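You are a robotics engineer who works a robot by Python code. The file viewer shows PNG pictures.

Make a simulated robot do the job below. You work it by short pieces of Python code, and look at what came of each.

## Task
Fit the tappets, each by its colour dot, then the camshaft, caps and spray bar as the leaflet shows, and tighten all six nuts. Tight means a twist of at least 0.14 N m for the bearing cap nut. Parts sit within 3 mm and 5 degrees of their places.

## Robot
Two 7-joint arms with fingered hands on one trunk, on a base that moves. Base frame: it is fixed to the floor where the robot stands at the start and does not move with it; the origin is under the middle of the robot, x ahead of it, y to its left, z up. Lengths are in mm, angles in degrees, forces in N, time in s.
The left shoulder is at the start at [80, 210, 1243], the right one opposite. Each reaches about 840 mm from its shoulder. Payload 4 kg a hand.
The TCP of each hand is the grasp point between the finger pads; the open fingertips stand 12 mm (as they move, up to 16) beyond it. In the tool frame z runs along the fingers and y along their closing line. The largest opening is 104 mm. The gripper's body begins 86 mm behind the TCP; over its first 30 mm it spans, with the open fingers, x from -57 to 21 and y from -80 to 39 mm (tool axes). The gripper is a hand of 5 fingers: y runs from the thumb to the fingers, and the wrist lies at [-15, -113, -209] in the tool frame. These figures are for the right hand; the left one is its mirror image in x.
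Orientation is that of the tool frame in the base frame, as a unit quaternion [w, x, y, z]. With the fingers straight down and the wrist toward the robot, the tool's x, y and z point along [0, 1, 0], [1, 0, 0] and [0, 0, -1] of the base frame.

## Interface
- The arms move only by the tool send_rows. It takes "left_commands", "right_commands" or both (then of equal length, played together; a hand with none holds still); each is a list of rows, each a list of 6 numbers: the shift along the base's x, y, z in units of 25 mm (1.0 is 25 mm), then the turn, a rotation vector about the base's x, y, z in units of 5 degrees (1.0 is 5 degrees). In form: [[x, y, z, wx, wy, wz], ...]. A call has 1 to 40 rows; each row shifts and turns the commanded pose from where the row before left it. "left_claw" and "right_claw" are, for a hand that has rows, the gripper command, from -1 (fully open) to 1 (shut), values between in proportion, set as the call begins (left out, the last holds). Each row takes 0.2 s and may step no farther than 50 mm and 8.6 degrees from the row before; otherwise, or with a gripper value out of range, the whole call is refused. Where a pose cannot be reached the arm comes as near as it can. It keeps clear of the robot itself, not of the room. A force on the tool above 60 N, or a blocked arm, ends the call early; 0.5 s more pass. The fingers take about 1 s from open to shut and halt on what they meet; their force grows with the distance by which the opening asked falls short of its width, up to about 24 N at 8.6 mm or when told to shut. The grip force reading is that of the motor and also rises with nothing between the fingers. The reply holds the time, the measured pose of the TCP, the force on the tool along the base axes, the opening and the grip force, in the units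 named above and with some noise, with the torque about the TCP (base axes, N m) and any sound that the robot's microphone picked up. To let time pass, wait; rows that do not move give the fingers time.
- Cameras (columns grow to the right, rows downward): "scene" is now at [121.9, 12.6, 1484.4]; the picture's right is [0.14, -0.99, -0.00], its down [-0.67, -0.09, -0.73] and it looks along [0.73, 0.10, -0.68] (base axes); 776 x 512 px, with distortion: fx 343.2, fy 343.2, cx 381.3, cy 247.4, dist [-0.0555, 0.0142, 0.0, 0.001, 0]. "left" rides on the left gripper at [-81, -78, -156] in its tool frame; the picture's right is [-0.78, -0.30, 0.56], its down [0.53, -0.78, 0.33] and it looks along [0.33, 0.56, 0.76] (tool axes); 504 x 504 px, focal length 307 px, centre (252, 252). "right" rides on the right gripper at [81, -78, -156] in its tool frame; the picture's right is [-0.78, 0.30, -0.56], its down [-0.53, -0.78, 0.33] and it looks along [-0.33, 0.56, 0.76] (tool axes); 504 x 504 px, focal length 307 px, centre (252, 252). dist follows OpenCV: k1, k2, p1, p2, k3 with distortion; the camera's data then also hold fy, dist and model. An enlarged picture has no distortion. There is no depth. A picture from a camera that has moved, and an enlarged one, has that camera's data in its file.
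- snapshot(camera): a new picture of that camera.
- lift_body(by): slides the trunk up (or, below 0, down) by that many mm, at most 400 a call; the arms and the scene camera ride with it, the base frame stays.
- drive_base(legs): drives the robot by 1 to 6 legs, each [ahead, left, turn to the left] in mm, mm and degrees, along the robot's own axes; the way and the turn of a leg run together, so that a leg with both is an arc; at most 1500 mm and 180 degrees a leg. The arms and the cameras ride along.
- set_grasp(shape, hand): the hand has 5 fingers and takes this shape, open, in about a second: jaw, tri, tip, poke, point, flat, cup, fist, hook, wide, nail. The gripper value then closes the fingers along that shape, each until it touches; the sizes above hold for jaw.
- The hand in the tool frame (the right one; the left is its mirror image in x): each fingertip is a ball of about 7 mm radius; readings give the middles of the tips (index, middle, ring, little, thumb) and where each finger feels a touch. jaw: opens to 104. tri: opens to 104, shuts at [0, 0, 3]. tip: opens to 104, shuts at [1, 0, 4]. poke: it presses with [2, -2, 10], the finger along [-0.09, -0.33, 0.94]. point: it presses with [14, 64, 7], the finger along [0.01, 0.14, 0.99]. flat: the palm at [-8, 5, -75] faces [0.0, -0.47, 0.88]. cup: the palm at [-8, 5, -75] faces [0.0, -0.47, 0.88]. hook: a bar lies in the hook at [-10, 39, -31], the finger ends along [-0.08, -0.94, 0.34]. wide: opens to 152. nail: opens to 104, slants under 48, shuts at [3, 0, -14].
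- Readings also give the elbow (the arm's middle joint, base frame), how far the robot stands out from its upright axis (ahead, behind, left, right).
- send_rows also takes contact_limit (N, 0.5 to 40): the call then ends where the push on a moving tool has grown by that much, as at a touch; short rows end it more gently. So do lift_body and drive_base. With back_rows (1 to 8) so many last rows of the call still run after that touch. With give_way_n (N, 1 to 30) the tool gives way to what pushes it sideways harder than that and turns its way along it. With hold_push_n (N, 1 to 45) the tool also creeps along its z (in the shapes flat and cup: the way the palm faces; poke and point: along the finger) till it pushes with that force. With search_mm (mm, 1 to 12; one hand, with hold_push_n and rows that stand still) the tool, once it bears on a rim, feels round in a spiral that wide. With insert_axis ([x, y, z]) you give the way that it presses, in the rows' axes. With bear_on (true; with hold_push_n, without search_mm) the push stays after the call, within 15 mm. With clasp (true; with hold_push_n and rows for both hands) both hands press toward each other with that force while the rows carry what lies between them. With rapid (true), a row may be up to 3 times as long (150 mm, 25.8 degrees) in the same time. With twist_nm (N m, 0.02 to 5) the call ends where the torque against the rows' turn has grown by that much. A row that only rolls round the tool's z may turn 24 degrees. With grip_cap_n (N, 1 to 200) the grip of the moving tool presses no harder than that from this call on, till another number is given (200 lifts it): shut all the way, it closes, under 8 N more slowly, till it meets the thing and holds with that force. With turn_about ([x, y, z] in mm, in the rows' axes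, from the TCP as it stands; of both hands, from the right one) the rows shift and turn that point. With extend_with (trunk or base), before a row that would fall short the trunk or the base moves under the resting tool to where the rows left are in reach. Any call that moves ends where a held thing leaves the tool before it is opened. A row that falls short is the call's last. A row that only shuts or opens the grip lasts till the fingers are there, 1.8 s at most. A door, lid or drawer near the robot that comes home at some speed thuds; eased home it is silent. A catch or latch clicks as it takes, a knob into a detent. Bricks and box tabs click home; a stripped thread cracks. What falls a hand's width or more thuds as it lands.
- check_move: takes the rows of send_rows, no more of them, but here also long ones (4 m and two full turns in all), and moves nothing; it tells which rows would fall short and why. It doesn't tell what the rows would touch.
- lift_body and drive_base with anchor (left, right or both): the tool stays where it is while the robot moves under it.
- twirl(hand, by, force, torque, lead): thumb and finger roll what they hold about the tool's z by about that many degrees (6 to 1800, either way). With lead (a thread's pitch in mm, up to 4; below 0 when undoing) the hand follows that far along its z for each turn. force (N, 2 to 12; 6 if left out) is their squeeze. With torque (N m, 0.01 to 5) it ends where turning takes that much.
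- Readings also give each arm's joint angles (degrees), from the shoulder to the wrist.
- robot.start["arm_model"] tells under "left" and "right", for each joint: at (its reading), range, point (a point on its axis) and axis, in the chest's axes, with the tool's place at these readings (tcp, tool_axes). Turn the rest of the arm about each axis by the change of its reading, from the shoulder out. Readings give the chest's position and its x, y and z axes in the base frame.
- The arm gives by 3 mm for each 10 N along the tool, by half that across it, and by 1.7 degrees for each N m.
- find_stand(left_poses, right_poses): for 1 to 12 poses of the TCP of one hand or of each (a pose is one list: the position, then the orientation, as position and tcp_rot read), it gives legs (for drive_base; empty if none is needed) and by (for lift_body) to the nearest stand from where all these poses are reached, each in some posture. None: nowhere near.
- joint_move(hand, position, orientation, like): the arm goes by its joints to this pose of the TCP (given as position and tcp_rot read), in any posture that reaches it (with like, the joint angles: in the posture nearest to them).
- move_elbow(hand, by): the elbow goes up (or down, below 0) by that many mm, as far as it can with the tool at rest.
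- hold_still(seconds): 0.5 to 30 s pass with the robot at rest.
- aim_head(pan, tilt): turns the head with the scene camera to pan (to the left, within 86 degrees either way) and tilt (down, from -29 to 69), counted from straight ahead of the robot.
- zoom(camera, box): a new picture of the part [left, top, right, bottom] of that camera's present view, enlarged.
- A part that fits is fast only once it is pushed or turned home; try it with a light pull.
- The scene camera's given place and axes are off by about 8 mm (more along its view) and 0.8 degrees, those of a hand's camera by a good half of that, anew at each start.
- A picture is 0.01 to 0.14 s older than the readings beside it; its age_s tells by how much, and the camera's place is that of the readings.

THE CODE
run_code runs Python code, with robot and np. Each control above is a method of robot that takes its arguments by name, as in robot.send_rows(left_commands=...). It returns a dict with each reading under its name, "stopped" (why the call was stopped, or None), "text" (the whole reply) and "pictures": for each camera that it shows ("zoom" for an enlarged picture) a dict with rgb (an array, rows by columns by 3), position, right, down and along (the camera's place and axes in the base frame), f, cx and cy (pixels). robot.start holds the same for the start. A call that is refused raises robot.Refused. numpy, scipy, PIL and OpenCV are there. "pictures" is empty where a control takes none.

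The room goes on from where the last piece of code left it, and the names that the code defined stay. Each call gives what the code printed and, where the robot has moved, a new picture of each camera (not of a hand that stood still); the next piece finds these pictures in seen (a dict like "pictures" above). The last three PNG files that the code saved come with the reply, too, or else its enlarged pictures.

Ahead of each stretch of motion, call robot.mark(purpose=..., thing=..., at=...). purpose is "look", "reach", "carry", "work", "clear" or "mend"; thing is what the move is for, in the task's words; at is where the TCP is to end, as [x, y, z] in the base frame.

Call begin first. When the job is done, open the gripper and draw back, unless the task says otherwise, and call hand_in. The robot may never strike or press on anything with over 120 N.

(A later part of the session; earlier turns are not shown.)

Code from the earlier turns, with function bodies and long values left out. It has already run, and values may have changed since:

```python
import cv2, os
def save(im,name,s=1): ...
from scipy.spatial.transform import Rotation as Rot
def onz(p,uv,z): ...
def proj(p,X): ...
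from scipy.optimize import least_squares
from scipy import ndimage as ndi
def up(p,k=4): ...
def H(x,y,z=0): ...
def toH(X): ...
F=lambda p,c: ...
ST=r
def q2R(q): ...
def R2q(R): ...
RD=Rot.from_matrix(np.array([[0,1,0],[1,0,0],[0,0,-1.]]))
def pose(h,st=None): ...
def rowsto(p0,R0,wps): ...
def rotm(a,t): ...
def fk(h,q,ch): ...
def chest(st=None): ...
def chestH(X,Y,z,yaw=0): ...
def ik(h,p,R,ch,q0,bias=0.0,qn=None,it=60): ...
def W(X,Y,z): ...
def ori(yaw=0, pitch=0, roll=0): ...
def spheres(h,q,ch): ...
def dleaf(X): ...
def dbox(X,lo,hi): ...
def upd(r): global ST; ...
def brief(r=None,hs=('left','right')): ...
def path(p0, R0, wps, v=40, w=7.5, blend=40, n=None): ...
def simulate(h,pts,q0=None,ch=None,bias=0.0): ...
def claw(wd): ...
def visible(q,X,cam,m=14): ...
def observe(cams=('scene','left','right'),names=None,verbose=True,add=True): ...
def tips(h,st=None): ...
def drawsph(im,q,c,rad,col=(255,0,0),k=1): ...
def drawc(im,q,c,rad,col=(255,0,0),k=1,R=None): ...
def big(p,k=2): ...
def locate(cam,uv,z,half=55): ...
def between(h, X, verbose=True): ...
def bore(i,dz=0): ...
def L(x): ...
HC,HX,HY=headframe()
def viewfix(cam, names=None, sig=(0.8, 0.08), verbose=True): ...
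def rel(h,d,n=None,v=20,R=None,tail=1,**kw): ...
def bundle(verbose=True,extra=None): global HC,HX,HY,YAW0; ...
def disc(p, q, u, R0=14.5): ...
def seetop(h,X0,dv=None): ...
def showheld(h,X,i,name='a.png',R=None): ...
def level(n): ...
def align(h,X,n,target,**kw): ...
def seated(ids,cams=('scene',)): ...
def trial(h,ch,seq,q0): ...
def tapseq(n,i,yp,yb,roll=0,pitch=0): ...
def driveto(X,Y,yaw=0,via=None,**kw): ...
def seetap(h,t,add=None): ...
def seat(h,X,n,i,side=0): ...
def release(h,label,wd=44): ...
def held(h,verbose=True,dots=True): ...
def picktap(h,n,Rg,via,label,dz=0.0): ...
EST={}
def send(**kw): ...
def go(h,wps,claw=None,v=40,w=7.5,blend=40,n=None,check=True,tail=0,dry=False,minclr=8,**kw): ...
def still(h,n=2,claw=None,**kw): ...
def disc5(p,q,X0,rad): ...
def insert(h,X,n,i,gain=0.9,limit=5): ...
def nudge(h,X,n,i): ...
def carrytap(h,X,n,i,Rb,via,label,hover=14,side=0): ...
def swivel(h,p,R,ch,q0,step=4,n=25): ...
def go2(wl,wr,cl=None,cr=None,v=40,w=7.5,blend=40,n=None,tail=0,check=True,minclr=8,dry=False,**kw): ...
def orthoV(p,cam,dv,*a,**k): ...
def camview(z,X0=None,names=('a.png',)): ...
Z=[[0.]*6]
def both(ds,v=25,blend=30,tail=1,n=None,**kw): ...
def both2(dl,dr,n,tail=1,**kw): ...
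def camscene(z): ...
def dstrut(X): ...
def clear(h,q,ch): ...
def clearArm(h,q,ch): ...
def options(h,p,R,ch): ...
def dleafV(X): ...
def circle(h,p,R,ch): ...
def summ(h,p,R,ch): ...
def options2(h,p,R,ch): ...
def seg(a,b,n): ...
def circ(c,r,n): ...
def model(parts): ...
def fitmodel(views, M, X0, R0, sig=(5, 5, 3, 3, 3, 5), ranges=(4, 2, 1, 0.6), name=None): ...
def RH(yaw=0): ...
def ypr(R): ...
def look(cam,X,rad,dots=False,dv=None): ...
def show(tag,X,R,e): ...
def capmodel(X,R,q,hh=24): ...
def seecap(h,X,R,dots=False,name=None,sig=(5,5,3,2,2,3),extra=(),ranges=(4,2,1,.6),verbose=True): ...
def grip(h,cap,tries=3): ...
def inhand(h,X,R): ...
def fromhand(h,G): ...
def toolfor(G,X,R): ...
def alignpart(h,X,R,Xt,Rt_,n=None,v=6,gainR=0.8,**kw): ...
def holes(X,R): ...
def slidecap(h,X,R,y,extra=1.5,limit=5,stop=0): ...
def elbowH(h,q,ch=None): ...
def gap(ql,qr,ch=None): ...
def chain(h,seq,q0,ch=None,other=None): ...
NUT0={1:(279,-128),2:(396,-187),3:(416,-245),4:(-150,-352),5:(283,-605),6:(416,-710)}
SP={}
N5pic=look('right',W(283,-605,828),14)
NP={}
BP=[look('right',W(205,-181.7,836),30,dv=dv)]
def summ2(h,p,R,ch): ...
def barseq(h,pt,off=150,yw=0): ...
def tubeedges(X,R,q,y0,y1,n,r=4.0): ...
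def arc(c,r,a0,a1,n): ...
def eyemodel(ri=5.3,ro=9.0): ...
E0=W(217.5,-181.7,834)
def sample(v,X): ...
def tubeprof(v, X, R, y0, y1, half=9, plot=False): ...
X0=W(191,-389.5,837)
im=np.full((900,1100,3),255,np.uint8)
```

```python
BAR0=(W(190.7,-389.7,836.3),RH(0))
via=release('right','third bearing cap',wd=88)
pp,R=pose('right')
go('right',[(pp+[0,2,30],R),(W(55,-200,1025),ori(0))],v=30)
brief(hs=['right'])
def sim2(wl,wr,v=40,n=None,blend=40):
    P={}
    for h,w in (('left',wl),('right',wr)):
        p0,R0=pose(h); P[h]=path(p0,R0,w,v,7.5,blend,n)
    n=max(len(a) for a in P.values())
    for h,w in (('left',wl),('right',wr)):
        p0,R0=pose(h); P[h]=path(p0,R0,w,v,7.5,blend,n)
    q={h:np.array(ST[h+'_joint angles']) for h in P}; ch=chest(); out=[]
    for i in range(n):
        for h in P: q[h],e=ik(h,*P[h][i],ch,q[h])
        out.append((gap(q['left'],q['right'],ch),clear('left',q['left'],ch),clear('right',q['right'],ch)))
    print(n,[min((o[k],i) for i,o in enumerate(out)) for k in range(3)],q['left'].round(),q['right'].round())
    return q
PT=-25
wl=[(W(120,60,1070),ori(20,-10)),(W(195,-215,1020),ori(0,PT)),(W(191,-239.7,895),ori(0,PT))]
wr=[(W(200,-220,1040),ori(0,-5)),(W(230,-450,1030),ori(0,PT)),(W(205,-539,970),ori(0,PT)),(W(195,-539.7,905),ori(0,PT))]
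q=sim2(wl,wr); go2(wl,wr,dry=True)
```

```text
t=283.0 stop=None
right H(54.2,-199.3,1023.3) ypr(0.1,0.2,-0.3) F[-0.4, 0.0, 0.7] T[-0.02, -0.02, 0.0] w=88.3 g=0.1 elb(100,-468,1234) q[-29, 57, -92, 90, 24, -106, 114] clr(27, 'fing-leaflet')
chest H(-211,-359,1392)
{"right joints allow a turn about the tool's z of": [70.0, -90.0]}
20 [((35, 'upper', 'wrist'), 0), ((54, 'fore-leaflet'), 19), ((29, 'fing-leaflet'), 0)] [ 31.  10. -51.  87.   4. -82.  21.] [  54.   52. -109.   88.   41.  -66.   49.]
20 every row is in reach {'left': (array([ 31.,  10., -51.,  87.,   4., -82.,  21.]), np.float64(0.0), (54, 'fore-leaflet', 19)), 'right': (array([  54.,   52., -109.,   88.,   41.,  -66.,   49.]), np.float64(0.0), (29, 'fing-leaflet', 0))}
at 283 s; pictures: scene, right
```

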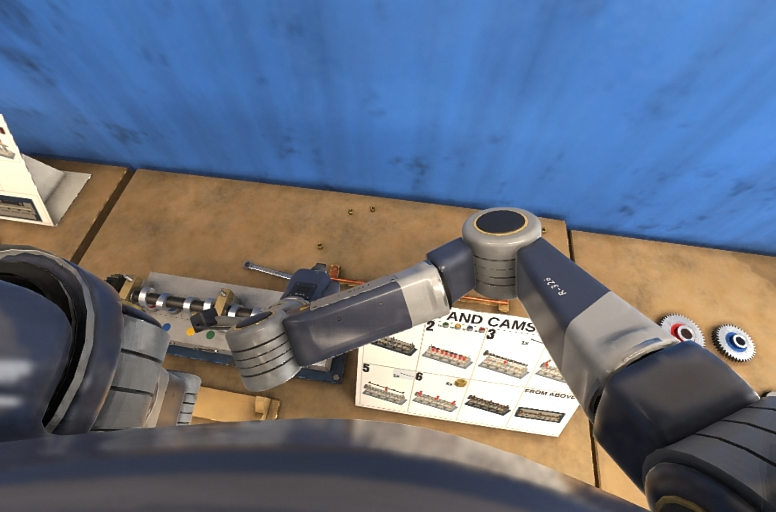

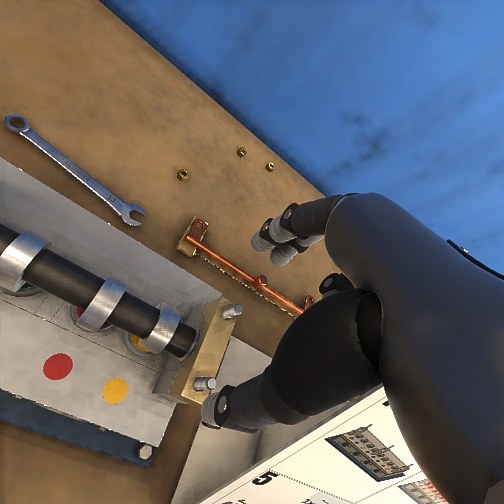

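```python
dv=viewfix('right')
X,R=seecap('right',H(46,-208,60),RH(0),dots=True)
for k in (1,2,3): NP[k].append(look('right',W(*NUT0[k],828),14,dv=dv))
robot.mark(purpose='reach',thing='spray bar, both hands',at=L(W(191,-539.7,838)))
go2(wl,wr,cl=claw(21),cr=claw(21),v=40)
brief()
r=upd(robot.move_elbow(hand='right',by=80)); EST.clear()
brief(hs=['right'])
```

```text
right view [ 0.01  0.7  -1.03 -0.01 -0.04 -0.07] ['d7', 'd8']
cap [  45.36 -207.49  967.66] ypr [-0.84  1.86  0.23] (0.061, 202, 238)
   in tool [-7.88 -9.04 55.66]
t=288.2 stop=None
left H(192.1,-242.2,893.0) ypr(0.3,-24.9,-0.2) F[0.8, 0.5, 0.0] T[0.01, 0.03, 0.02] w=22.3 g=0.1 elb(-104,-124,1094) q[26, 9, -45, 87, 2, -82, 20] clr(50, 'fore-leaflet')
right H(196.3,-539.6,906.8) ypr(-0.2,-25.2,0.2) F[0.0, 0.6, 1.0] T[-0.03, 0.01, -0.03] w=19.4 g=0.0 elb(-9,-776,1213) q[54, 52, -109, 89, 42, -66, 50] clr(41, 'fore-leaflet')
chest H(-210,-360,1392)
{"left joints allow a turn about the tool's z of": [130.0, -80.0], "right joints allow a turn about the tool's z of": [140.0, -130.0]}
t=289.2 stop=None
right H(196.6,-539.4,906.7) ypr(-0.4,-25.3,0.4) F[0.6, 0.4, -0.6] T[0.01, 0.0, 0.04] w=19.4 g=0.1 elb(48,-784,1288) q[45, 68, -122, 89, 53, -54, 64] clr(68, 'wrist-leaflet')
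chest H(-209,-360,1392)
at 289 s; pictures: scene, right, left, 1219_zoom.png, 1221_zoom.png, 1223_zoom.png
```

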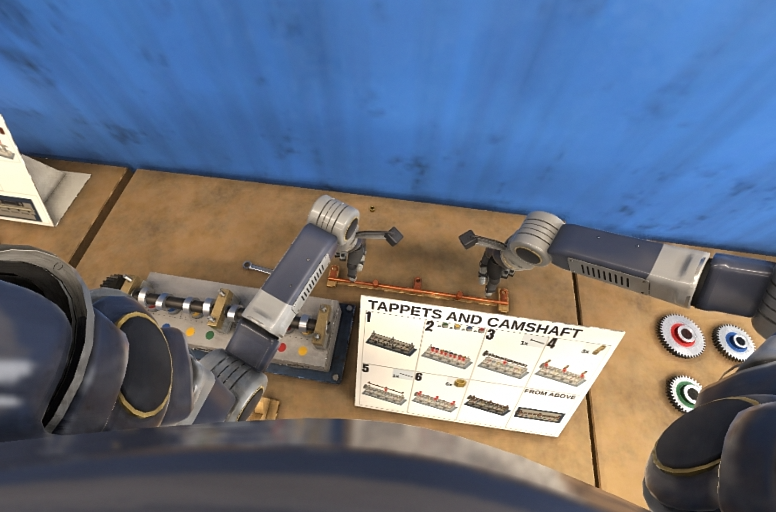

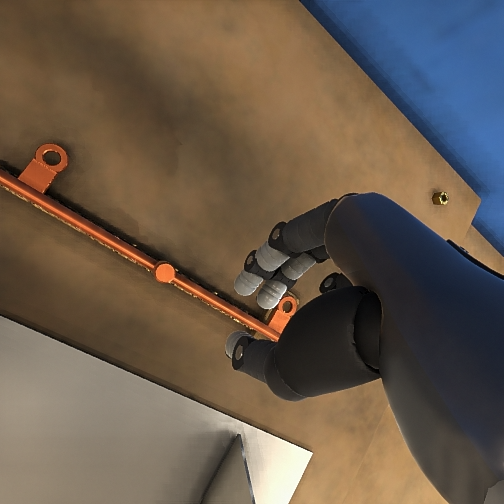

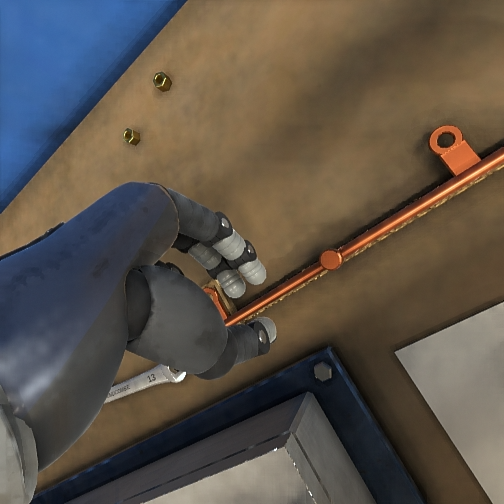

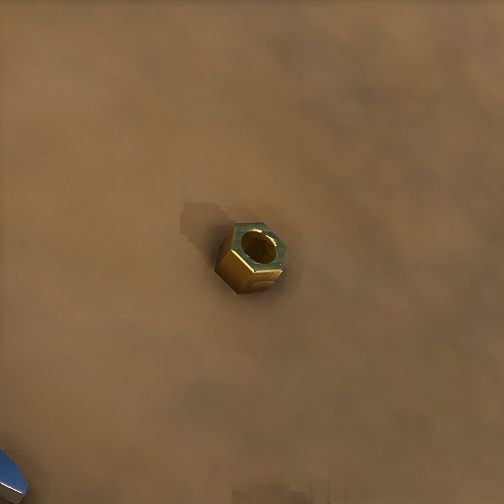

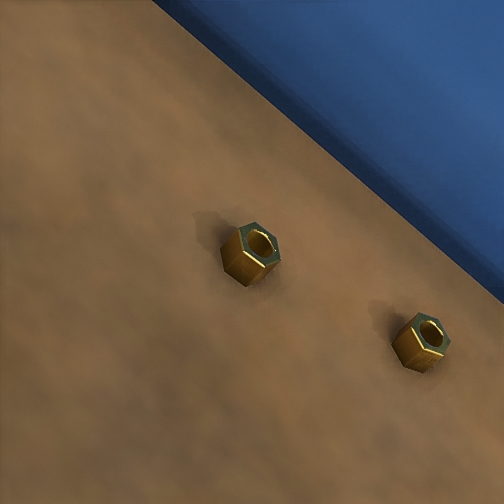

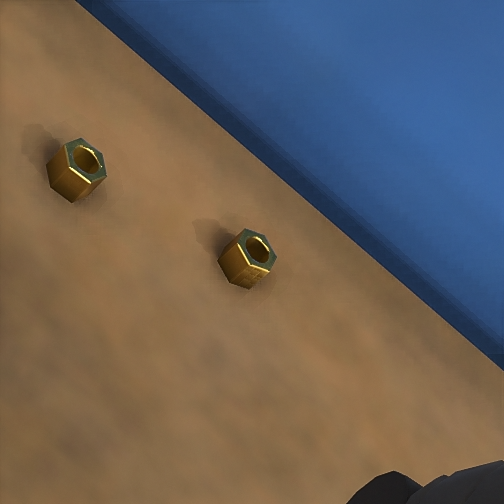

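```python
def fitM(vms,X0,R0,sig=(5,5,3,3,3,5),ranges=(4,2,1,.6),name=None,tile=380):
    # vms: [(pic,cam,(points,tangents))], each view with its own edges
    x=np.zeros(6); labs=[cv2.GaussianBlur(cv2.cvtColor(p['rgb'].astype(np.float32)/255,cv2.COLOR_RGB2LAB),(0,0),0.8)*np.array([.6,1.3,1.],np.float32) for p,_,_ in vms]
    def tf(x,P): return X0+x[:3]+(Rot.from_rotvec(np.radians(x[3:]))*R0).apply(P)
    for rg in ranges:
        data=[]
        for (p,q,(P,Tn)),lab in zip(vms,labs):
            Xw=tf(x,P); uv=proj(q,Xw); tv=proj(q,tf(x,P+0.1*Tn))-uv; tv/=np.linalg.norm(tv,axis=1)[:,None]; nv=tv[:,::-1]*[1,-1]
            sc=q['f']/((Xw-q['position'])@q['along']); s=np.linspace(-rg,rg,41); U=uv[:,None]+nv[:,None]*(s[None,:]*sc[:,None])[...,None]
            f=lambda U:np.stack([ndi.map_coordinates(lab[...,c],[U[...,1]-.5,U[...,0]-.5],order=1,mode='nearest') for c in range(3)],-1)
            G=np.linalg.norm(sum(f(U+nv[:,None]*1.2+tv[:,None]*o)-f(U-nv[:,None]*1.2+tv[:,None]*o) for o in (-2,0,2)),axis=-1)/3
            Gs=np.sqrt(G)*np.exp(-(s/rg)**2*0.5); k=Gs.argmax(1); ii=np.arange(len(P)); hh,ww=lab.shape[:2]
            ok=(G[ii,k]>2.0)&(k>0)&(k<40)&(uv[:,0]>2)&(uv[:,0]<ww-2)&(uv[:,1]>2)&(uv[:,1]<hh-2)
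            data.append((q,P[ok],U[ii,k][ok],nv[ok],sc[ok]))
        def rs(x): return [((proj(q,tf(x,P)).reshape(-1,2)-u)*n_).sum(1)/s_ if len(P) else np.zeros(0) for q,P,u,n_,s_ in data]
        x=least_squares(lambda x:np.concatenate(rs(x)+[x/np.array(sig)*0.3]),x,loss='cauchy',f_scale=rg*0.2).x
    X=X0+x[:3]; R=Rot.from_rotvec(np.radians(x[3:]))*R0
    info=['%d/%d'%((np.abs(e)<.25).sum(),len(v[2][0])) for e,v in zip(rs(x),vms)]
    if name: drawM(vms,X,R,name,tile)
    return X,R,info
def drawM(vms,X,R,name=None,tile=380):
    ims=[]
    for p,q,(P,_) in vms:
        uv=proj(q,X+R.apply(P)); c=(uv.max(0)+uv.min(0))/2; hw=(uv.max(0)-uv.min(0)).max()*0.75; k=tile/(2*hw)
        A=np.array([[k,0,-(c[0]-hw)*k+(k-1)/2],[0,k,-(c[1]-hw)*k+(k-1)/2]]); im=cv2.warpAffine(p['rgb'],A,(tile,tile),flags=cv2.INTER_CUBIC)
        for u in (uv-(c-hw))*k-.5: cv2.circle(im,(int(u[0]*16),int(u[1]*16)),18,(0,255,255),-1,cv2.LINE_AA,4)
        ims.append(im)
    w=min(len(ims),max(1,1600//tile))
    while len(ims)%w: ims.append(np.zeros_like(ims[0]))
    im=np.concatenate([np.concatenate(ims[i:i+w],1) for i in range(0,len(ims),w)],0)
    if name: save(im,name)
    return im
def shift(M,d): return M[0]+np.array(d,float),M[1]
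X,R=BAR0
KV={}
for cam,y in (('left',100),('right',-100),('scene',100),('scene',-100)):
    KV[cam,y]=look(cam,X+R.apply([0,y,14]),14,dots=(cam=='scene'))
for cam in ('left','right','scene'): KV[cam,0]=look(cam,X+R.apply([27,0,0]),14,dots=(cam=='scene'))
for y,h in ((100,'left'),(-100,'right')):
    Xk,Rk,e=fitM([(*KV[c,y],circ((0,0,0),6.7,40)) for c in (h,'scene')],X+R.apply([0,y,14.5]),R,sig=(5,5,5,.1,.1,.1),ranges=(2,1,.6,.4),name='k%d.png'%(y>0)); show('knob',Xk,Rk,e)
for cs in (('left','right','scene'),('left',),('right',),('scene',)):
    Xk,Rk,e=fitM([(*KV[c,0],eyemodel()) for c in cs],X+R.apply([27,0,-.3]),R,sig=(5,5,5 if len(cs)>1 else .01,.1,.1,.1),ranges=(2,1,.6,.4),name='e.png' if len(cs)>1 else None); show('eye',Xk,Rk,e)
NP[6]=[look('right',W(*NUT0[6],828),14)]; NP[5]=[N5pic]
for k in (2,3): NP[k].append(look('left',W(*NUT0[k],828),14))
```

```text
knob [ 190.08 -290.26  854.28] ypr [-0. -0. -0.] ['28/40', '33/40']
knob [ 191.07 -490.71  850.8 ] ypr [ 0. -0.  0.] ['27/40', '39/40']
eye [ 217.59 -389.96  836.84] ypr [-0.  0.  0.] ['45/50', '24/50', '49/50']
eye [ 217.57 -390.15  836.  ] ypr [-0.  0.  0.] ['41/50']
eye [ 218.67 -389.32  836.  ] ypr [-0.  0.  0.] ['48/50']
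eye [ 217.97 -389.95  836.  ] ypr [0. 0. 0.] ['49/50']
at 289 s; pictures: k1.png, k0.png, e.png
```

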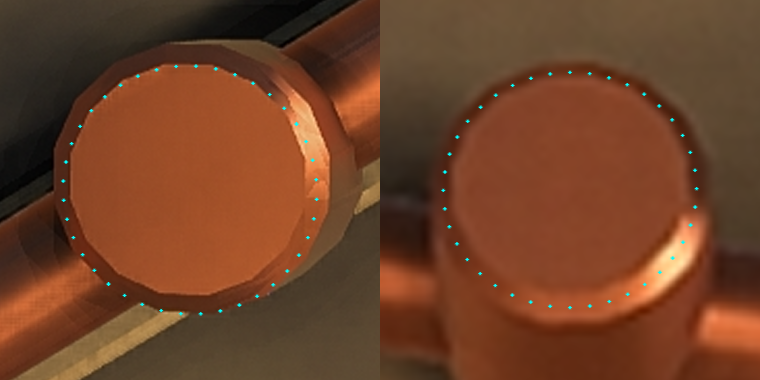

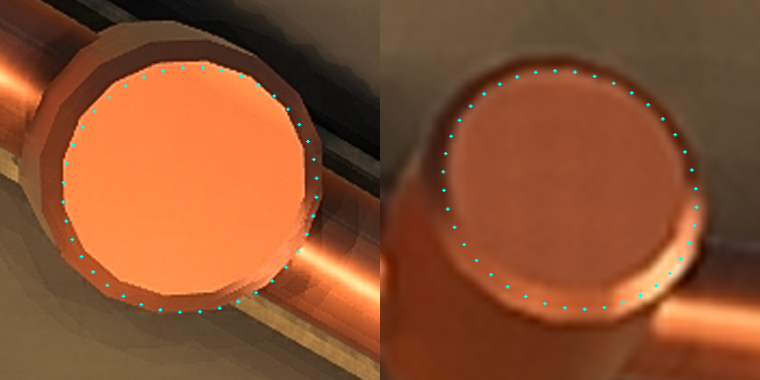

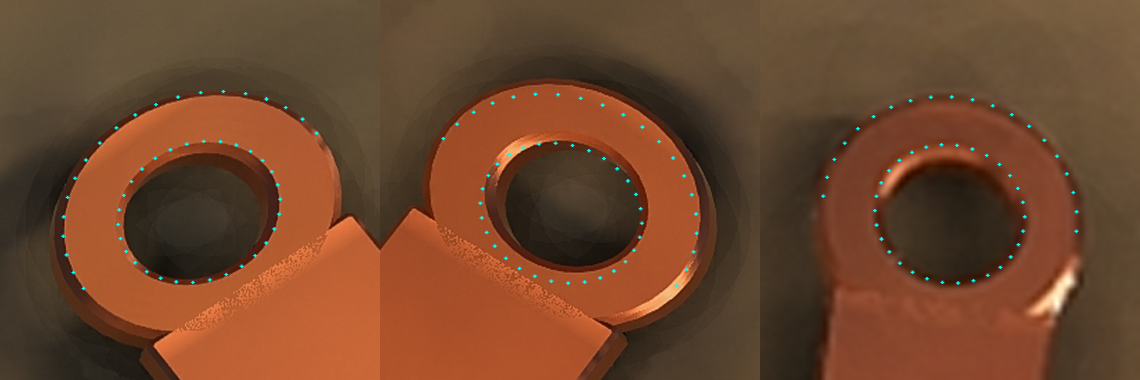

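```python
BAR0=(W(190.8,-389.9,836.3),RH(0))
KNOB=circ((0,0,0),6.25,40)
tl=W(191.9,-239.9,839.6); tr=W(192.3,-539.9,839.6)
wl=[(tl,ori(0,PT))]; wr=[(tr,ori(0,PT))]
q=sim2(wl,wr,v=14)
go2(wl,wr,v=14,tail=1,contact_limit=4)
brief()
def barlocal(h,X,R,name=None,sig=(4,4,4,.6,3,.6),dots=False,dv=None):
    s=1 if h=='left' else -1
    if dots and dv is None: dv=viewfix(h,verbose=False)
    vk=look(h,X+R.apply([0,s*100,15.5]),14,dv=dv); ve=look(h,X+R.apply([27,0,0]),14,dv=dv)
    return [(*vk,shift(KNOB,(0,s*100,15.5))),(*ve,shift(eyemodel(),(27,0,-.3)))]
for h in ('left','right'):
    vms=barlocal(h,*BAR0); s=1 if h=='left' else -1
    X,R,e=fitM(vms,*BAR0,sig=(4,4,4,.2,.2,.3),ranges=(3,2,1,.6,.4),name=h+'.png'); show(h,X,R,e)
    pp,Rt=pose(h); print(' tube in tool',Rt.inv().apply(X+R.apply([0,s*150,0])-pp),ST[h+'_fingertips'])
```

```text
7 [((82, 'cam', 'cam'), 0), ((46, 'fore-leaflet'), 3), ((31, 'fore-leaflet'), 6)] [ 26.   9. -45.  77.   2. -72.  20.] [  42.   60. -126.   78.   48.  -47.   63.]
t=292.5 stop=None
left H(190.5,-239.2,840.5) ypr(-0.2,-24.9,-0.1) F[-0.6, -0.1, 0.1] T[0.0, -0.01, 0.03] w=22.3 g=0.1 elb(-110,-126,1090) q[26, 8, -44, 78, 2, -72, 19] clr(46, 'fore-leaflet')
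right H(190.3,-539.8,838.8) ypr(0.1,-24.9,0.1) F[1.2, 0.2, 0.5] T[-0.04, 0.02, 0.01] w=19.4 g=0.0 elb(47,-765,1248) q[43, 59, -126, 78, 47, -47, 63] clr(28, 'fore-leaflet')
chest H(-209,-360,1393)
{"left joints allow a turn about the tool's z of": [110.0, -110.0], "right joints allow a turn about the tool's z of": [110.0, -20.0]}
left [ 189.91 -389.95  838.85] ypr [0.71 0.3  6.48] ['31/40', '44/50']
 tube in tool [ -1.75  -8.52 -12.9 ] [[-8.0, 18.0, 3.7], [8.7, 17.9, 3.8], [25.1, -6.4, -54.5], [35.8, -7.5, -62.7], [0.1, -18.0, 3.1]]
right [ 190.85 -390.    836.43] ypr [ 0.01 -0.04 -0.8 ] ['40/40', '49/50']
 tube in tool [-0.18  0.66 -0.01] [[8.9, 17.7, 3.8], [-9.0, 17.5, 3.6], [-25.1, -6.6, -55.1], [-37.5, -7.9, -62.4], [0.5, -18.0, 3.0]]
at 292 s; pictures: scene, right, left, left.png, right.png
```

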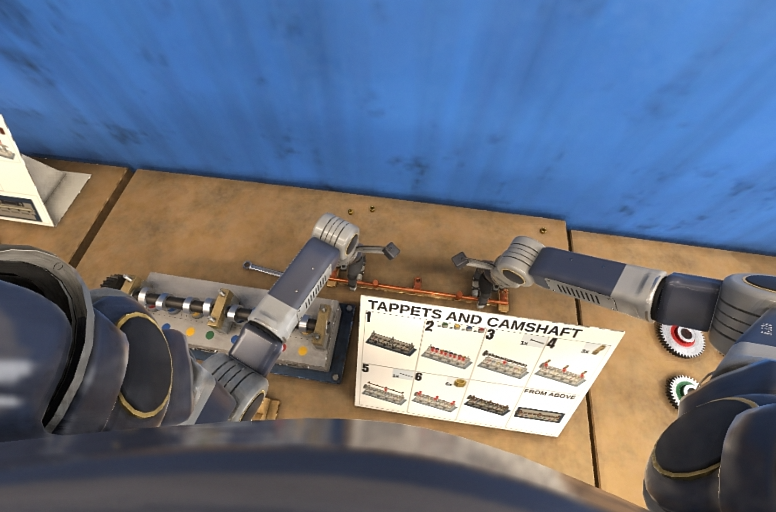

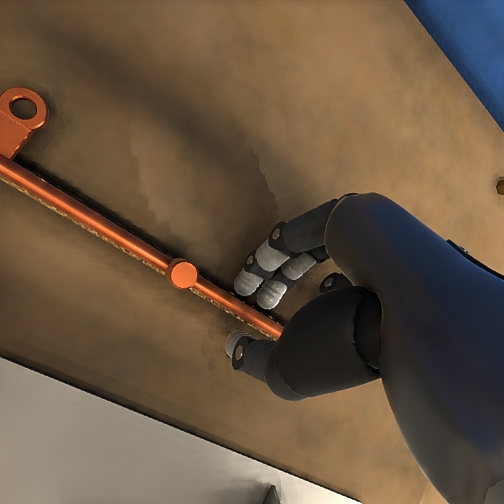

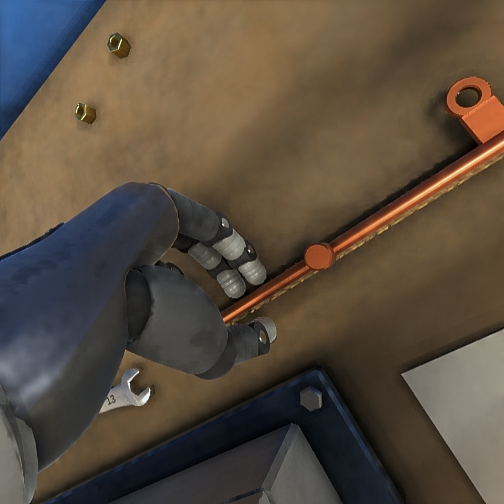

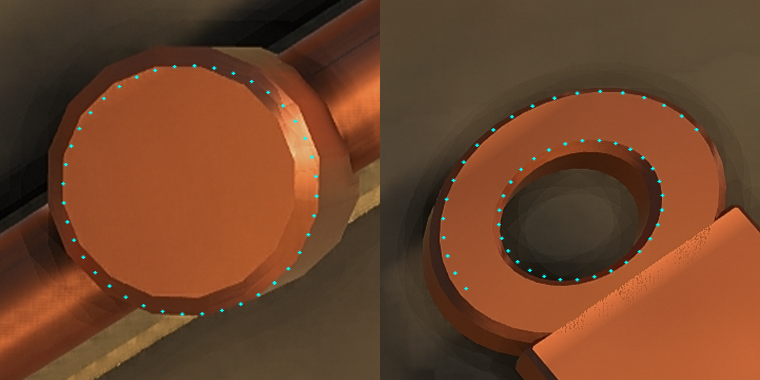

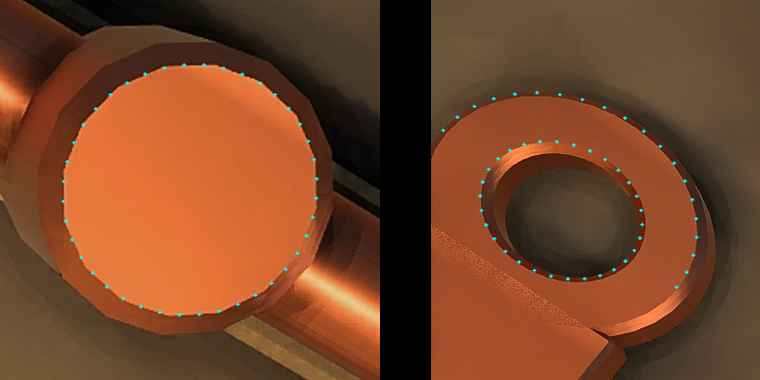

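```python
def facept(v,X,r,tol=9):
    # middle of a flat evenly coloured round face near X
    p,q=v; uv=proj(q,X); sc=q['f']/((X-q['position'])@q['along'])
    im=cv2.GaussianBlur(p['rgb'],(0,0),1.0).astype(np.float32); u,w=int(uv[0]),int(uv[1])
    g=np.hypot(*[np.linalg.norm(cv2.Sobel(im,cv2.CV_32F,a,1-a,ksize=3),axis=2)/8 for a in (0,1)])
    lab,_=ndi.label(g<tol/6); ids=lab[w-3:w+4,u-3:u+4].ravel(); ids=ids[ids>0]
    m=ndi.binary_fill_holes(lab==np.bincount(ids).argmax()); yy,xx=np.nonzero(m)
    d=q['position']-X; cs=abs(d[2])/np.linalg.norm(d)
    return np.array([xx.mean()+.5,yy.mean()+.5]),np.sqrt(m.sum()/np.pi/cs)/sc
X,R=BAR0
for h,s in (('left',1),('right',-1)):
    vms=barlocal(h,X,R); K=X+R.apply([0,s*100,15.5])
    uv,rr=facept(vms[0][:2],K,6.25); k=onz(vms[0][1],uv,K[2]); print(h,'knob',toH(k)[:2],'r',round(rr,2))
    Xe,_,e=fitM([(*vms[1][:2],eyemodel())],X+R.apply([27,0,-.3]),R,sig=(5,5,.01,.01,.01,.01),ranges=(2,1,.6,.4)); print('   eye',toH(Xe)[:2],e)
    pp,Rt=pose(h); print('   tube in tool',Rt.inv().apply(k+R.apply([0,s*50,-15.5])-pp))
```

```text
left knob [ 190.17 -289.79] r 6.12
   eye [ 217.3  -390.31] ['43/50']
   tube in tool [-0.58  1.51  3.93]
right knob [ 190.49 -490.02] r 5.92
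   eye [ 217.86 -389.96] ['48/50']
   tube in tool [-0.22  1.24  2.18]
at 292 s; pictures: 1289_zoom.png, 1291_zoom.png, 1293_zoom.png
```

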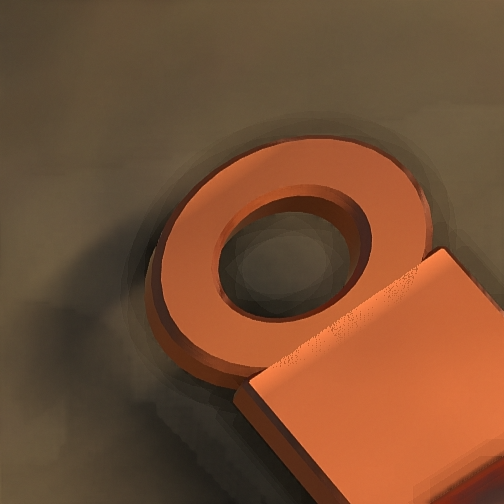

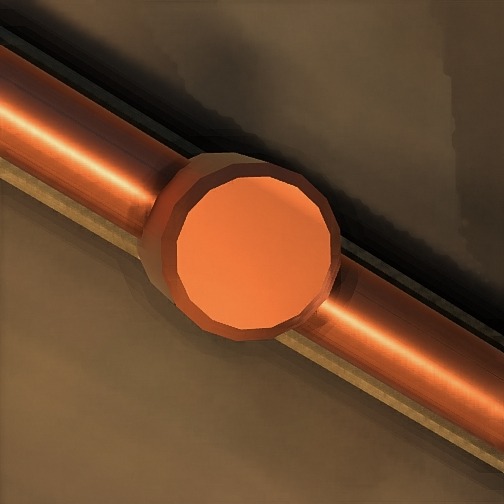

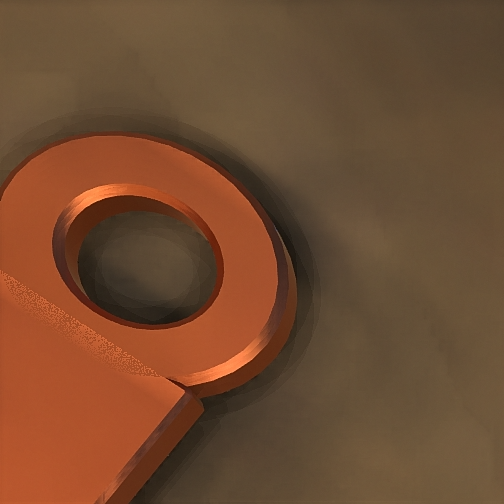

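```python
Rl=pose('left')[1]; dl=Rl.apply([0,0.8,1.5])
send(left_commands=[[*L(dl/25),0,0,0]],right_commands=Z)
send(left_commands=Z*2,right_commands=Z*2,left_claw=1,right_claw=1,grip_cap_n=14)
brief()
print(ST['left_fingertips'],ST['right_fingertips'])
def barpts(h,X,R,dv=None,verbose=True):
    s=1 if h=='left' else -1
    vms=barlocal(h,X,R,dv=dv); K=X+R.apply([0,s*100,15.5])
    uv,rr=facept(vms[0][:2],K,6.25); k=onz(vms[0][1],uv,K[2])
    Xe,_,e=fitM([(*vms[1][:2],eyemodel())],X+R.apply([27,0,-.3]),R,sig=(5,5,.01,.01,.01,.01),ranges=(3,2,1,.6,.4))
    if verbose: print(h,'knob',toH(k)[:2],'r',round(rr,2),'eye',toH(Xe)[:2],e)
    return vms,uv
for h in ('left','right'): barpts(h,*BAR0)
```

```text
t=295.0 stop=None
left H(190.8,-237.8,841.1) ypr(0.0,-25.0,-0.2) F[0.1, -0.1, 0.0] T[0.02, -0.04, 0.03] w=4.0 g=13.9 elb(-110,-125,1093) q[26, 8, -44, 78, 2, -72, 19] clr(47, 'fore-leaflet')
right H(193.1,-539.1,838.6) ypr(0.0,-24.8,0.1) F[2.6, 0.4, 0.5] T[0.03, -0.01, -0.04] w=5.6 g=13.7 elb(47,-765,1248) q[43, 59, -126, 78, 47, -47, 63] clr(28, 'fore-leaflet')
chest H(-209,-360,1392)
{'left_mean force': [0.11, 0.08, 0.16], 'left_touch': [[-8.7, 4.0, 4.2], [9.4, 4.7, 4.1], None, None, [-0.1, -4.3, 2.9]], 'right_mean force': [1.59, 0.23, 0.08], 'right_touch': [[10.1, 8.3, 5.8], [-8.5, 6.6, 2.3], None, None, [-0.2, -2.3, 1.9]], "left joints allow a turn about the tool's z of": [110.0, -100.0], "right joints allow a turn about the tool's z of": [110.0, -20.0]}
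[[-7.4, 8.1, 4.9], [8.9, 9.4, 3.8], [25.7, -7.0, -61.7], [35.9, -7.4, -67.7], [0.7, -8.9, 3.0]] [[9.4, 10.2, 4.6], [-9.0, 11.2, 3.1], [-25.1, -5.1, -63.1], [-34.8, -6.5, -69.3], [0.1, -6.5, 2.5]]
left knob [ 188.44 -289.81] r 6.07 eye [ 216.85 -389.29] ['44/50']
right knob [ 192.07 -489.7 ] r 5.92 eye [ 217.94 -389.16] ['45/50']
at 295 s; pictures: scene, right, left, 1299_zoom.png, 1301_zoom.png, 1303_zoom.png
```

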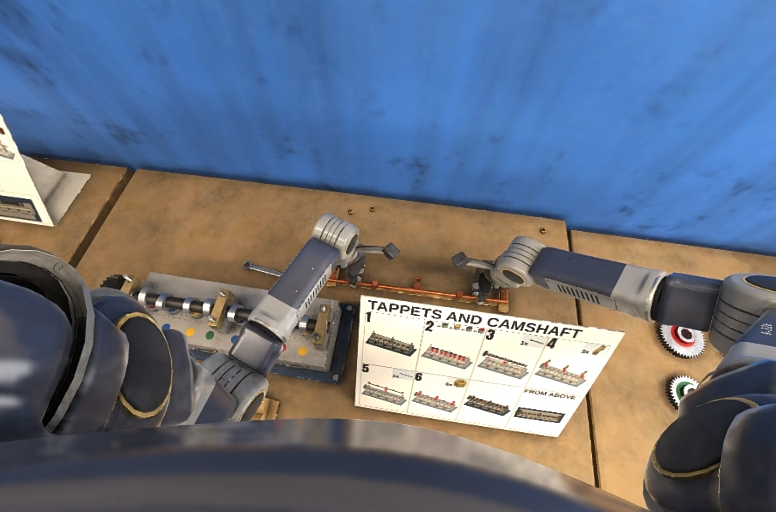

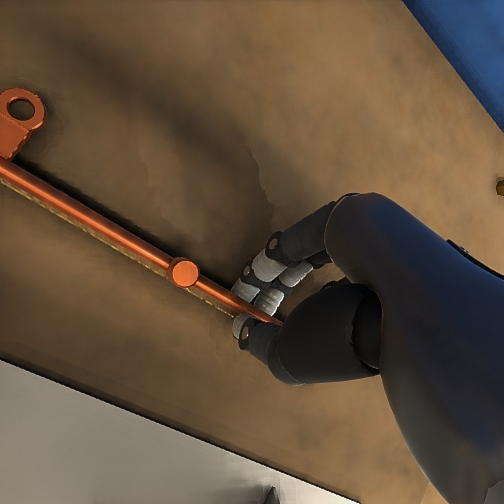

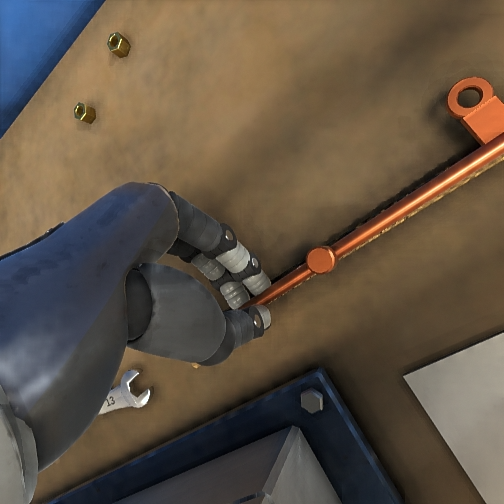

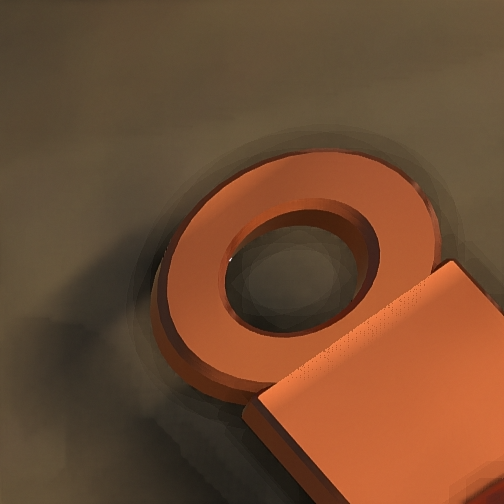

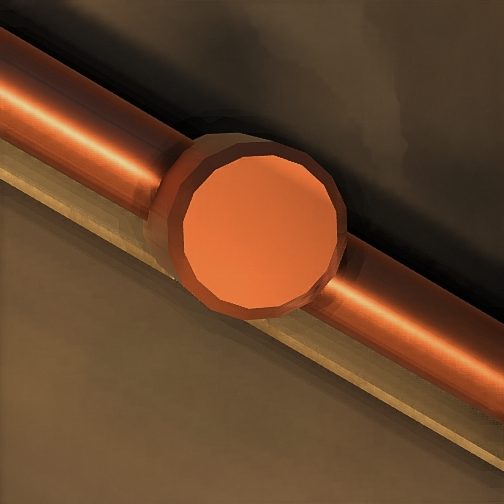

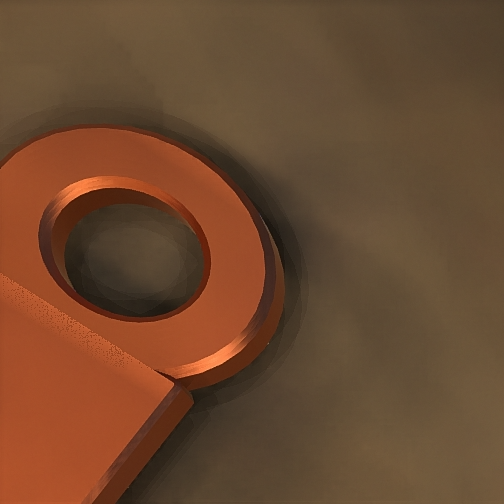

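```python
robot.mark(purpose='carry',thing='spray bar onto the three rear studs',at=L(W(47,-150,972)))
both([[0,0,45]],v=14,tail=1)
brief(); print(ST['left_fingertips'],ST['right_fingertips'])
Xb=BAR0[0]+[0,0,45]
for h in ('left','right'): barpts(h,Xb,BAR0[1])
```

```text
t=296.4 stop=None
left H(190.8,-239.3,886.1) ypr(-0.1,-24.8,-0.2) F[-1.3, 0.3, -0.5] T[-0.02, -0.01, 0.0] w=4.0 g=14.5 elb(-107,-126,1096) q[26, 8, -44, 86, 2, -80, 19] clr(49, 'fore-leaflet')
right H(191.8,-540.7,884.4) ypr(-0.0,-24.9,0.1) F[-0.4, 0.4, -1.2] T[-0.03, 0.03, -0.02] w=5.5 g=14.0 elb(46,-780,1273) q[45, 65, -124, 86, 49, -52, 64] clr(52, 'fore-leaflet')
chest H(-209,-360,1392)
{'left_touch': [[-7.9, 3.6, 4.9], [8.7, 4.6, 4.9], None, None, [0.2, -4.1, 3.5]], 'right_touch': [[8.0, 4.6, 2.2], [-8.2, 6.0, 1.9], None, None, [-0.9, -3.1, 2.2]], "left joints allow a turn about the tool's z of": [130.0, -120.0], "right joints allow a turn about the tool's z of": [130.0, -30.0]}
[[-7.4, 8.1, 4.9], [8.9, 9.4, 3.8], [24.7, -5.7, -65.0], [36.6, -6.2, -70.8], [0.7, -8.9, 3.0]] [[8.3, 8.7, 3.9], [-8.9, 10.5, 2.6], [-26.0, -4.1, -65.9], [-36.2, -5.9, -70.7], [0.4, -7.9, 2.9]]
left knob [ 187.81 -291.09] r 6.21 eye [ 216.06 -390.4 ] ['45/50']
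right knob [ 190.19 -490.83] r 5.93 eye [ 216.31 -390.37] ['47/50']
at 296 s; pictures: scene, right, left, 1310_zoom.png, 1312_zoom.png, 1314_zoom.png
```

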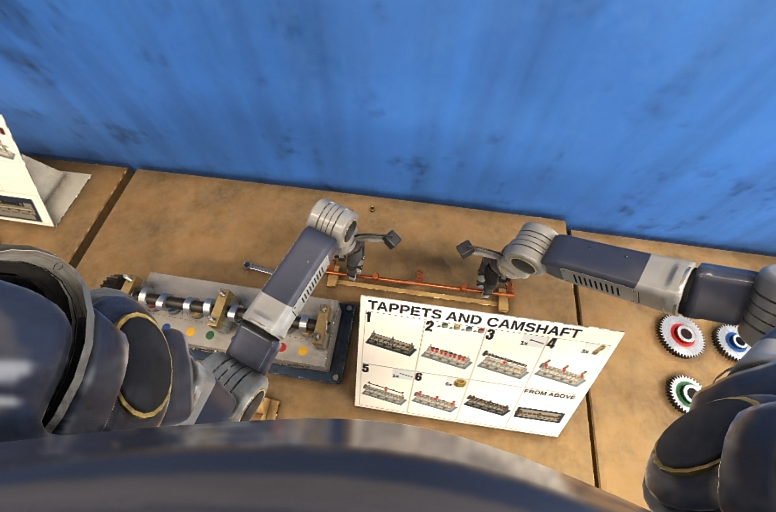

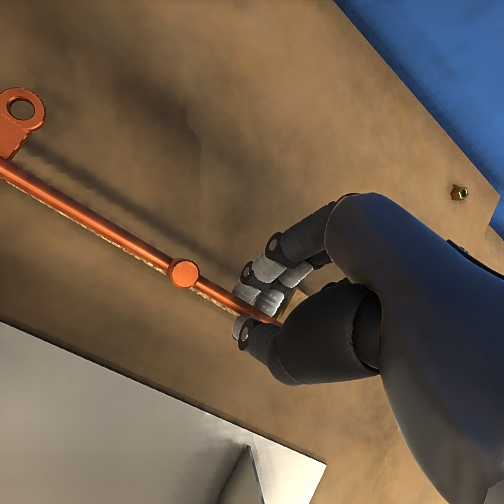

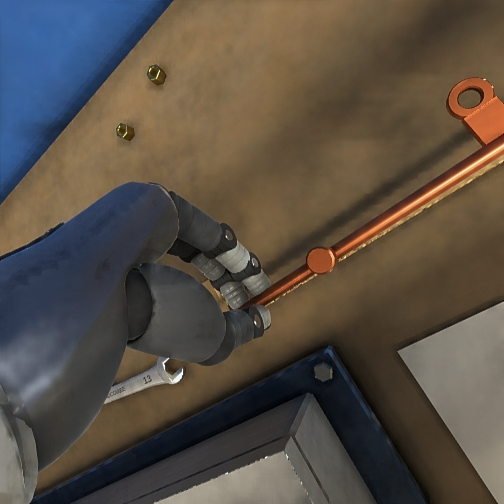

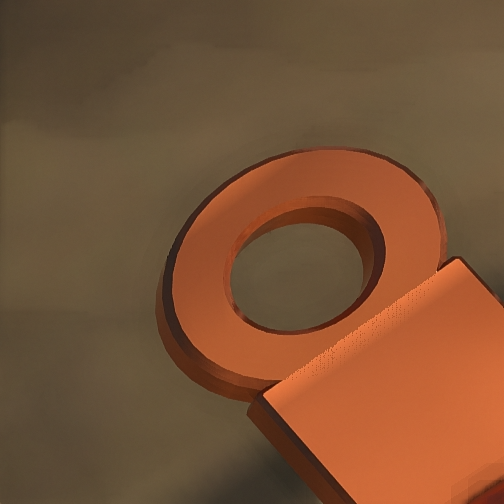

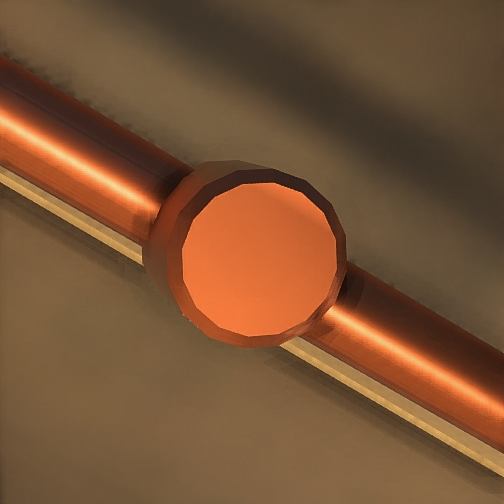

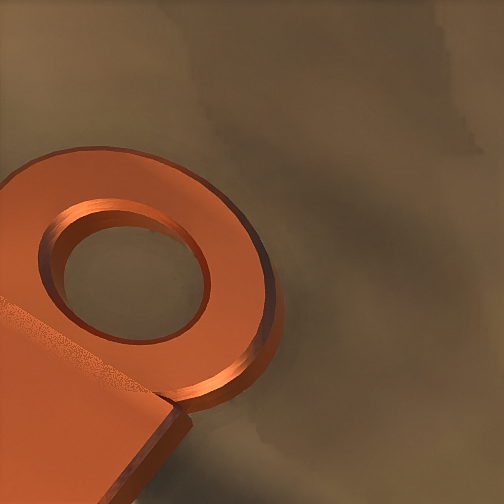

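```python
B=W(189.2,-390.7,881.5)
ds=[W(195,-375,1015)-B,W(180,-70,1030)-B,W(70,-5,1022)-B,W(46,0,1000)-B]
pts=path(np.zeros(3),RD,[(d,RD) for d in ds],v=30,blend=45); n=len(pts)
rows={}
for h,s in (('left',1),('right',-1)):
    ph=[(p+HX*s*1.8*(i+1)/n,R_) for i,(p,R_) in enumerate(pts)]
    rows[h+'_commands']=rowsto(np.zeros(3),RD,ph)+Z
    p0,R0=pose(h); print(h,simulate(h,[(p0+p,R0) for p,_ in ph]))
c=robot.check_move(**rows); print(n,c['text'][:200])
q={h:np.array(ST[h+'_joint angles']) for h in ('left','right')}; gs=[]
for p,_ in pts:
    for h in q: p0,R0=pose(h); q[h],e=ik(h,p0+p,R0,chest(),q[h])
    gs.append(gap(q['left'],q['right']))
print(min(gs))
assert 'fall short' not in c['text'] and min(gs)[0]>15
send(**rows); brief()
```

```text
left (array([  79.,   22.,  -20.,   92.,   19., -106.,  -53.]), np.float64(0.0), (55, 'fore-leaflet', 0))
right (array([-31.,  71., -97.,  72.,  62., -81., 106.]), np.float64(0.0), (54, 'palm-studs', 21))
22 every row is in reach
left fingertips at the last pose, as now bent (base frame): [[890.0, 856.0, 996.0], [892.0, 873.0, 996.0], [910.0, 888.0, 1064.0], [912.0, 900.0, 1070.0], [876.0, 865.0, 1004.0]]
(57, 'upper', 'wrist')
t=301.9 stop=None
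left H(48.9,152.7,1002.7) ypr(-0.1,-25.0,0.2) F[-0.8, -1.3, -1.1] T[0.04, -0.01, 0.03] w=4.0 g=14.2 elb(-117,-57,1104) q[80, 22, -21, 93, 19, -106, -53] clr(55, 'palm-studs')
right H(46.3,-148.7,1000.7) ypr(0.1,-24.8,0.0) F[0.0, 0.2, -0.1] T[0.02, -0.04, -0.01] w=5.2 g=14.0 elb(122,-442,1300) q[-31, 71, -97, 71, 62, -81, 107] clr(52, 'palm-studs')
chest H(-210,-358,1391)
{'left_touch': [[-7.7, 3.9, 4.3], [9.6, 4.0, 4.4], None, None, [0.5, -4.7, 2.7]], 'right_touch': [[8.5, 5.4, 2.0], [-8.9, 4.6, 2.5], None, None, [-1.2, -3.2, 0.2]], "left joints allow a turn about the tool's z of": [150.0, -120.0], "right joints allow a turn about the tool's z of": [70.0, -160.0]}
at 302 s; pictures: scene, right, left
```

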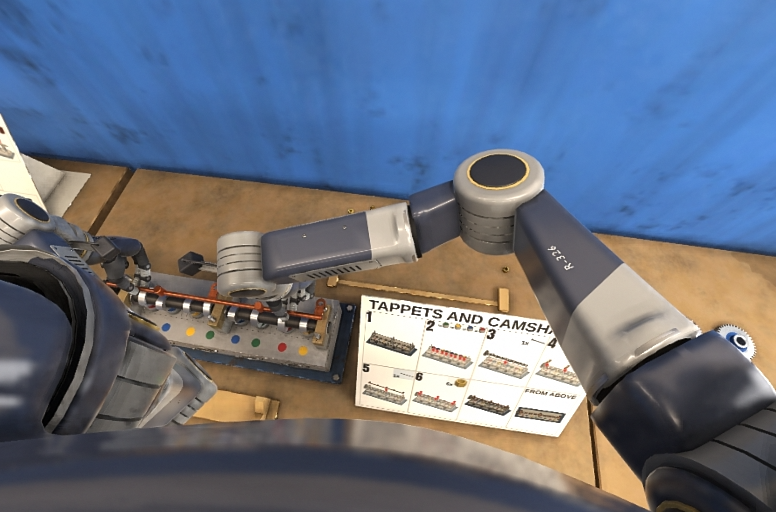

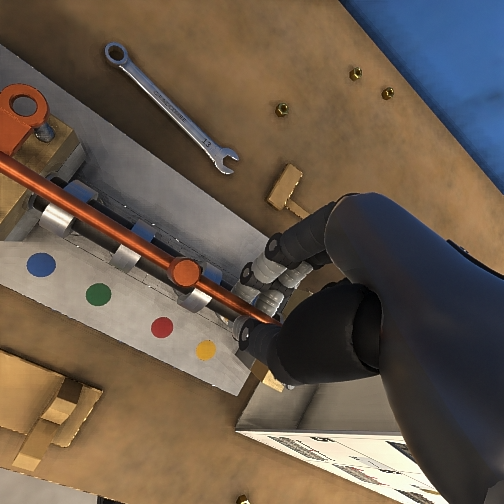

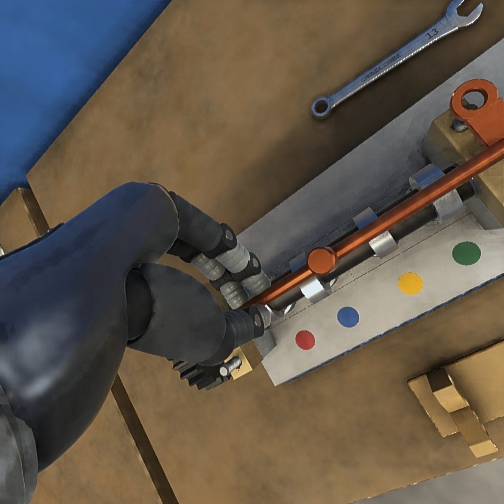

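```python
def seebar(X,R,scene=(('e',-208),('k',100)),name='f.png',eyes=True,sig=(4,4,4,1,4,1)):
    DVV={c:viewfix(c,verbose=False) for c in ('left','right','scene')}; seebar.dv=DVV
    feats=[('left','k',100),('right','k',-100)]+([('left','e',0),('right','e',0)] if eyes else [])+[('scene',t,y) for t,y in scene]
    vms=[]; obs=[]
    for cam,t,y in feats:
        P=np.array([0,y,15.5] if t=='k' else [27,y,-.3]); v=look(cam,X+R.apply(P),16,dv=DVV[cam])
        M=KNOB if t=='k' else eyemodel(); vms.append((*v,shift(M,P)))
        if t=='k':
            try: uv,rr=facept(v,X+R.apply(P),6.25,tol=9 if cam!='scene' else 14)
            except Exception: rr=0
            if abs(rr-6)<.8: obs.append((v[1],P,uv,cam+t+str(y)))
            else: print('no knob',cam,y,rr)
        else:
            Xe,_,e=fitM([(*v,M)],X+R.apply(P),R,sig=(5,5,.01,.01,.01,.01),ranges=(4,2,1,.6,.4))
            if int(e[0].split('/')[0])>28: obs.append((v[1],P,proj(v[1],Xe),cam+t+str(y)))
            else: print('no eye',cam,y,e)
    def tf(x): return X+x[:3],Rot.from_rotvec(np.radians(x[3:]))*R
    def rs(x):
        Xn,Rn=tf(x); return [(proj(q,Xn+Rn.apply(P))-uv)*((Xn+Rn.apply(P)-q['position'])@q['along'])/q['f'] for q,P,uv,_ in obs]
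    x=least_squares(lambda x:np.concatenate(rs(x)+[0.2*x/np.array(sig)])).x; Xn,Rn=tf(x)
    print({o[3]:e.round(2).tolist() for o,e in zip(obs,rs(x))})
    show('bar',Xn,Rn,''); print('  eyes',[toH(Xn+Rn.apply([27,y,-4.3])).round(1).tolist() for y in (208,0,-208)])
    if name: drawM(vms,Xn,Rn,name)
    return Xn,Rn
XB,RB=seebar(W(46.5,1.5,999),RH(0))
p,q=look('scene',W(60,200,995),40,dv=seebar.dv['scene']); save(p['rgb'],'a.png')
```

```text
Traceback (most recent call last):
  File "code129", line 25, in <module>
    XB,RB=seebar(W(46.5,1.5,999),RH(0))
          ~~~~~~^^^^^^^^^^^^^^^^^^^^^^^
  File "code129", line 20, in seebar
    x=least_squares(lambda x:np.concatenate(rs(x)+[0.2*x/np.array(sig)])).x; Xn,Rn=tf(x)
      ~~~~~~~~~~~~~^^^^^^^^^^^^^^^^^^^^^^^^^^^^^^^^^^^^^^^^^^^^^^^^^^^^^^
TypeError: least_squares() missing 1 required positional argument: 'x0'
at 302 s; pictures: 1345_zoom.png, 1347_zoom.png, 1349_zoom.png
```

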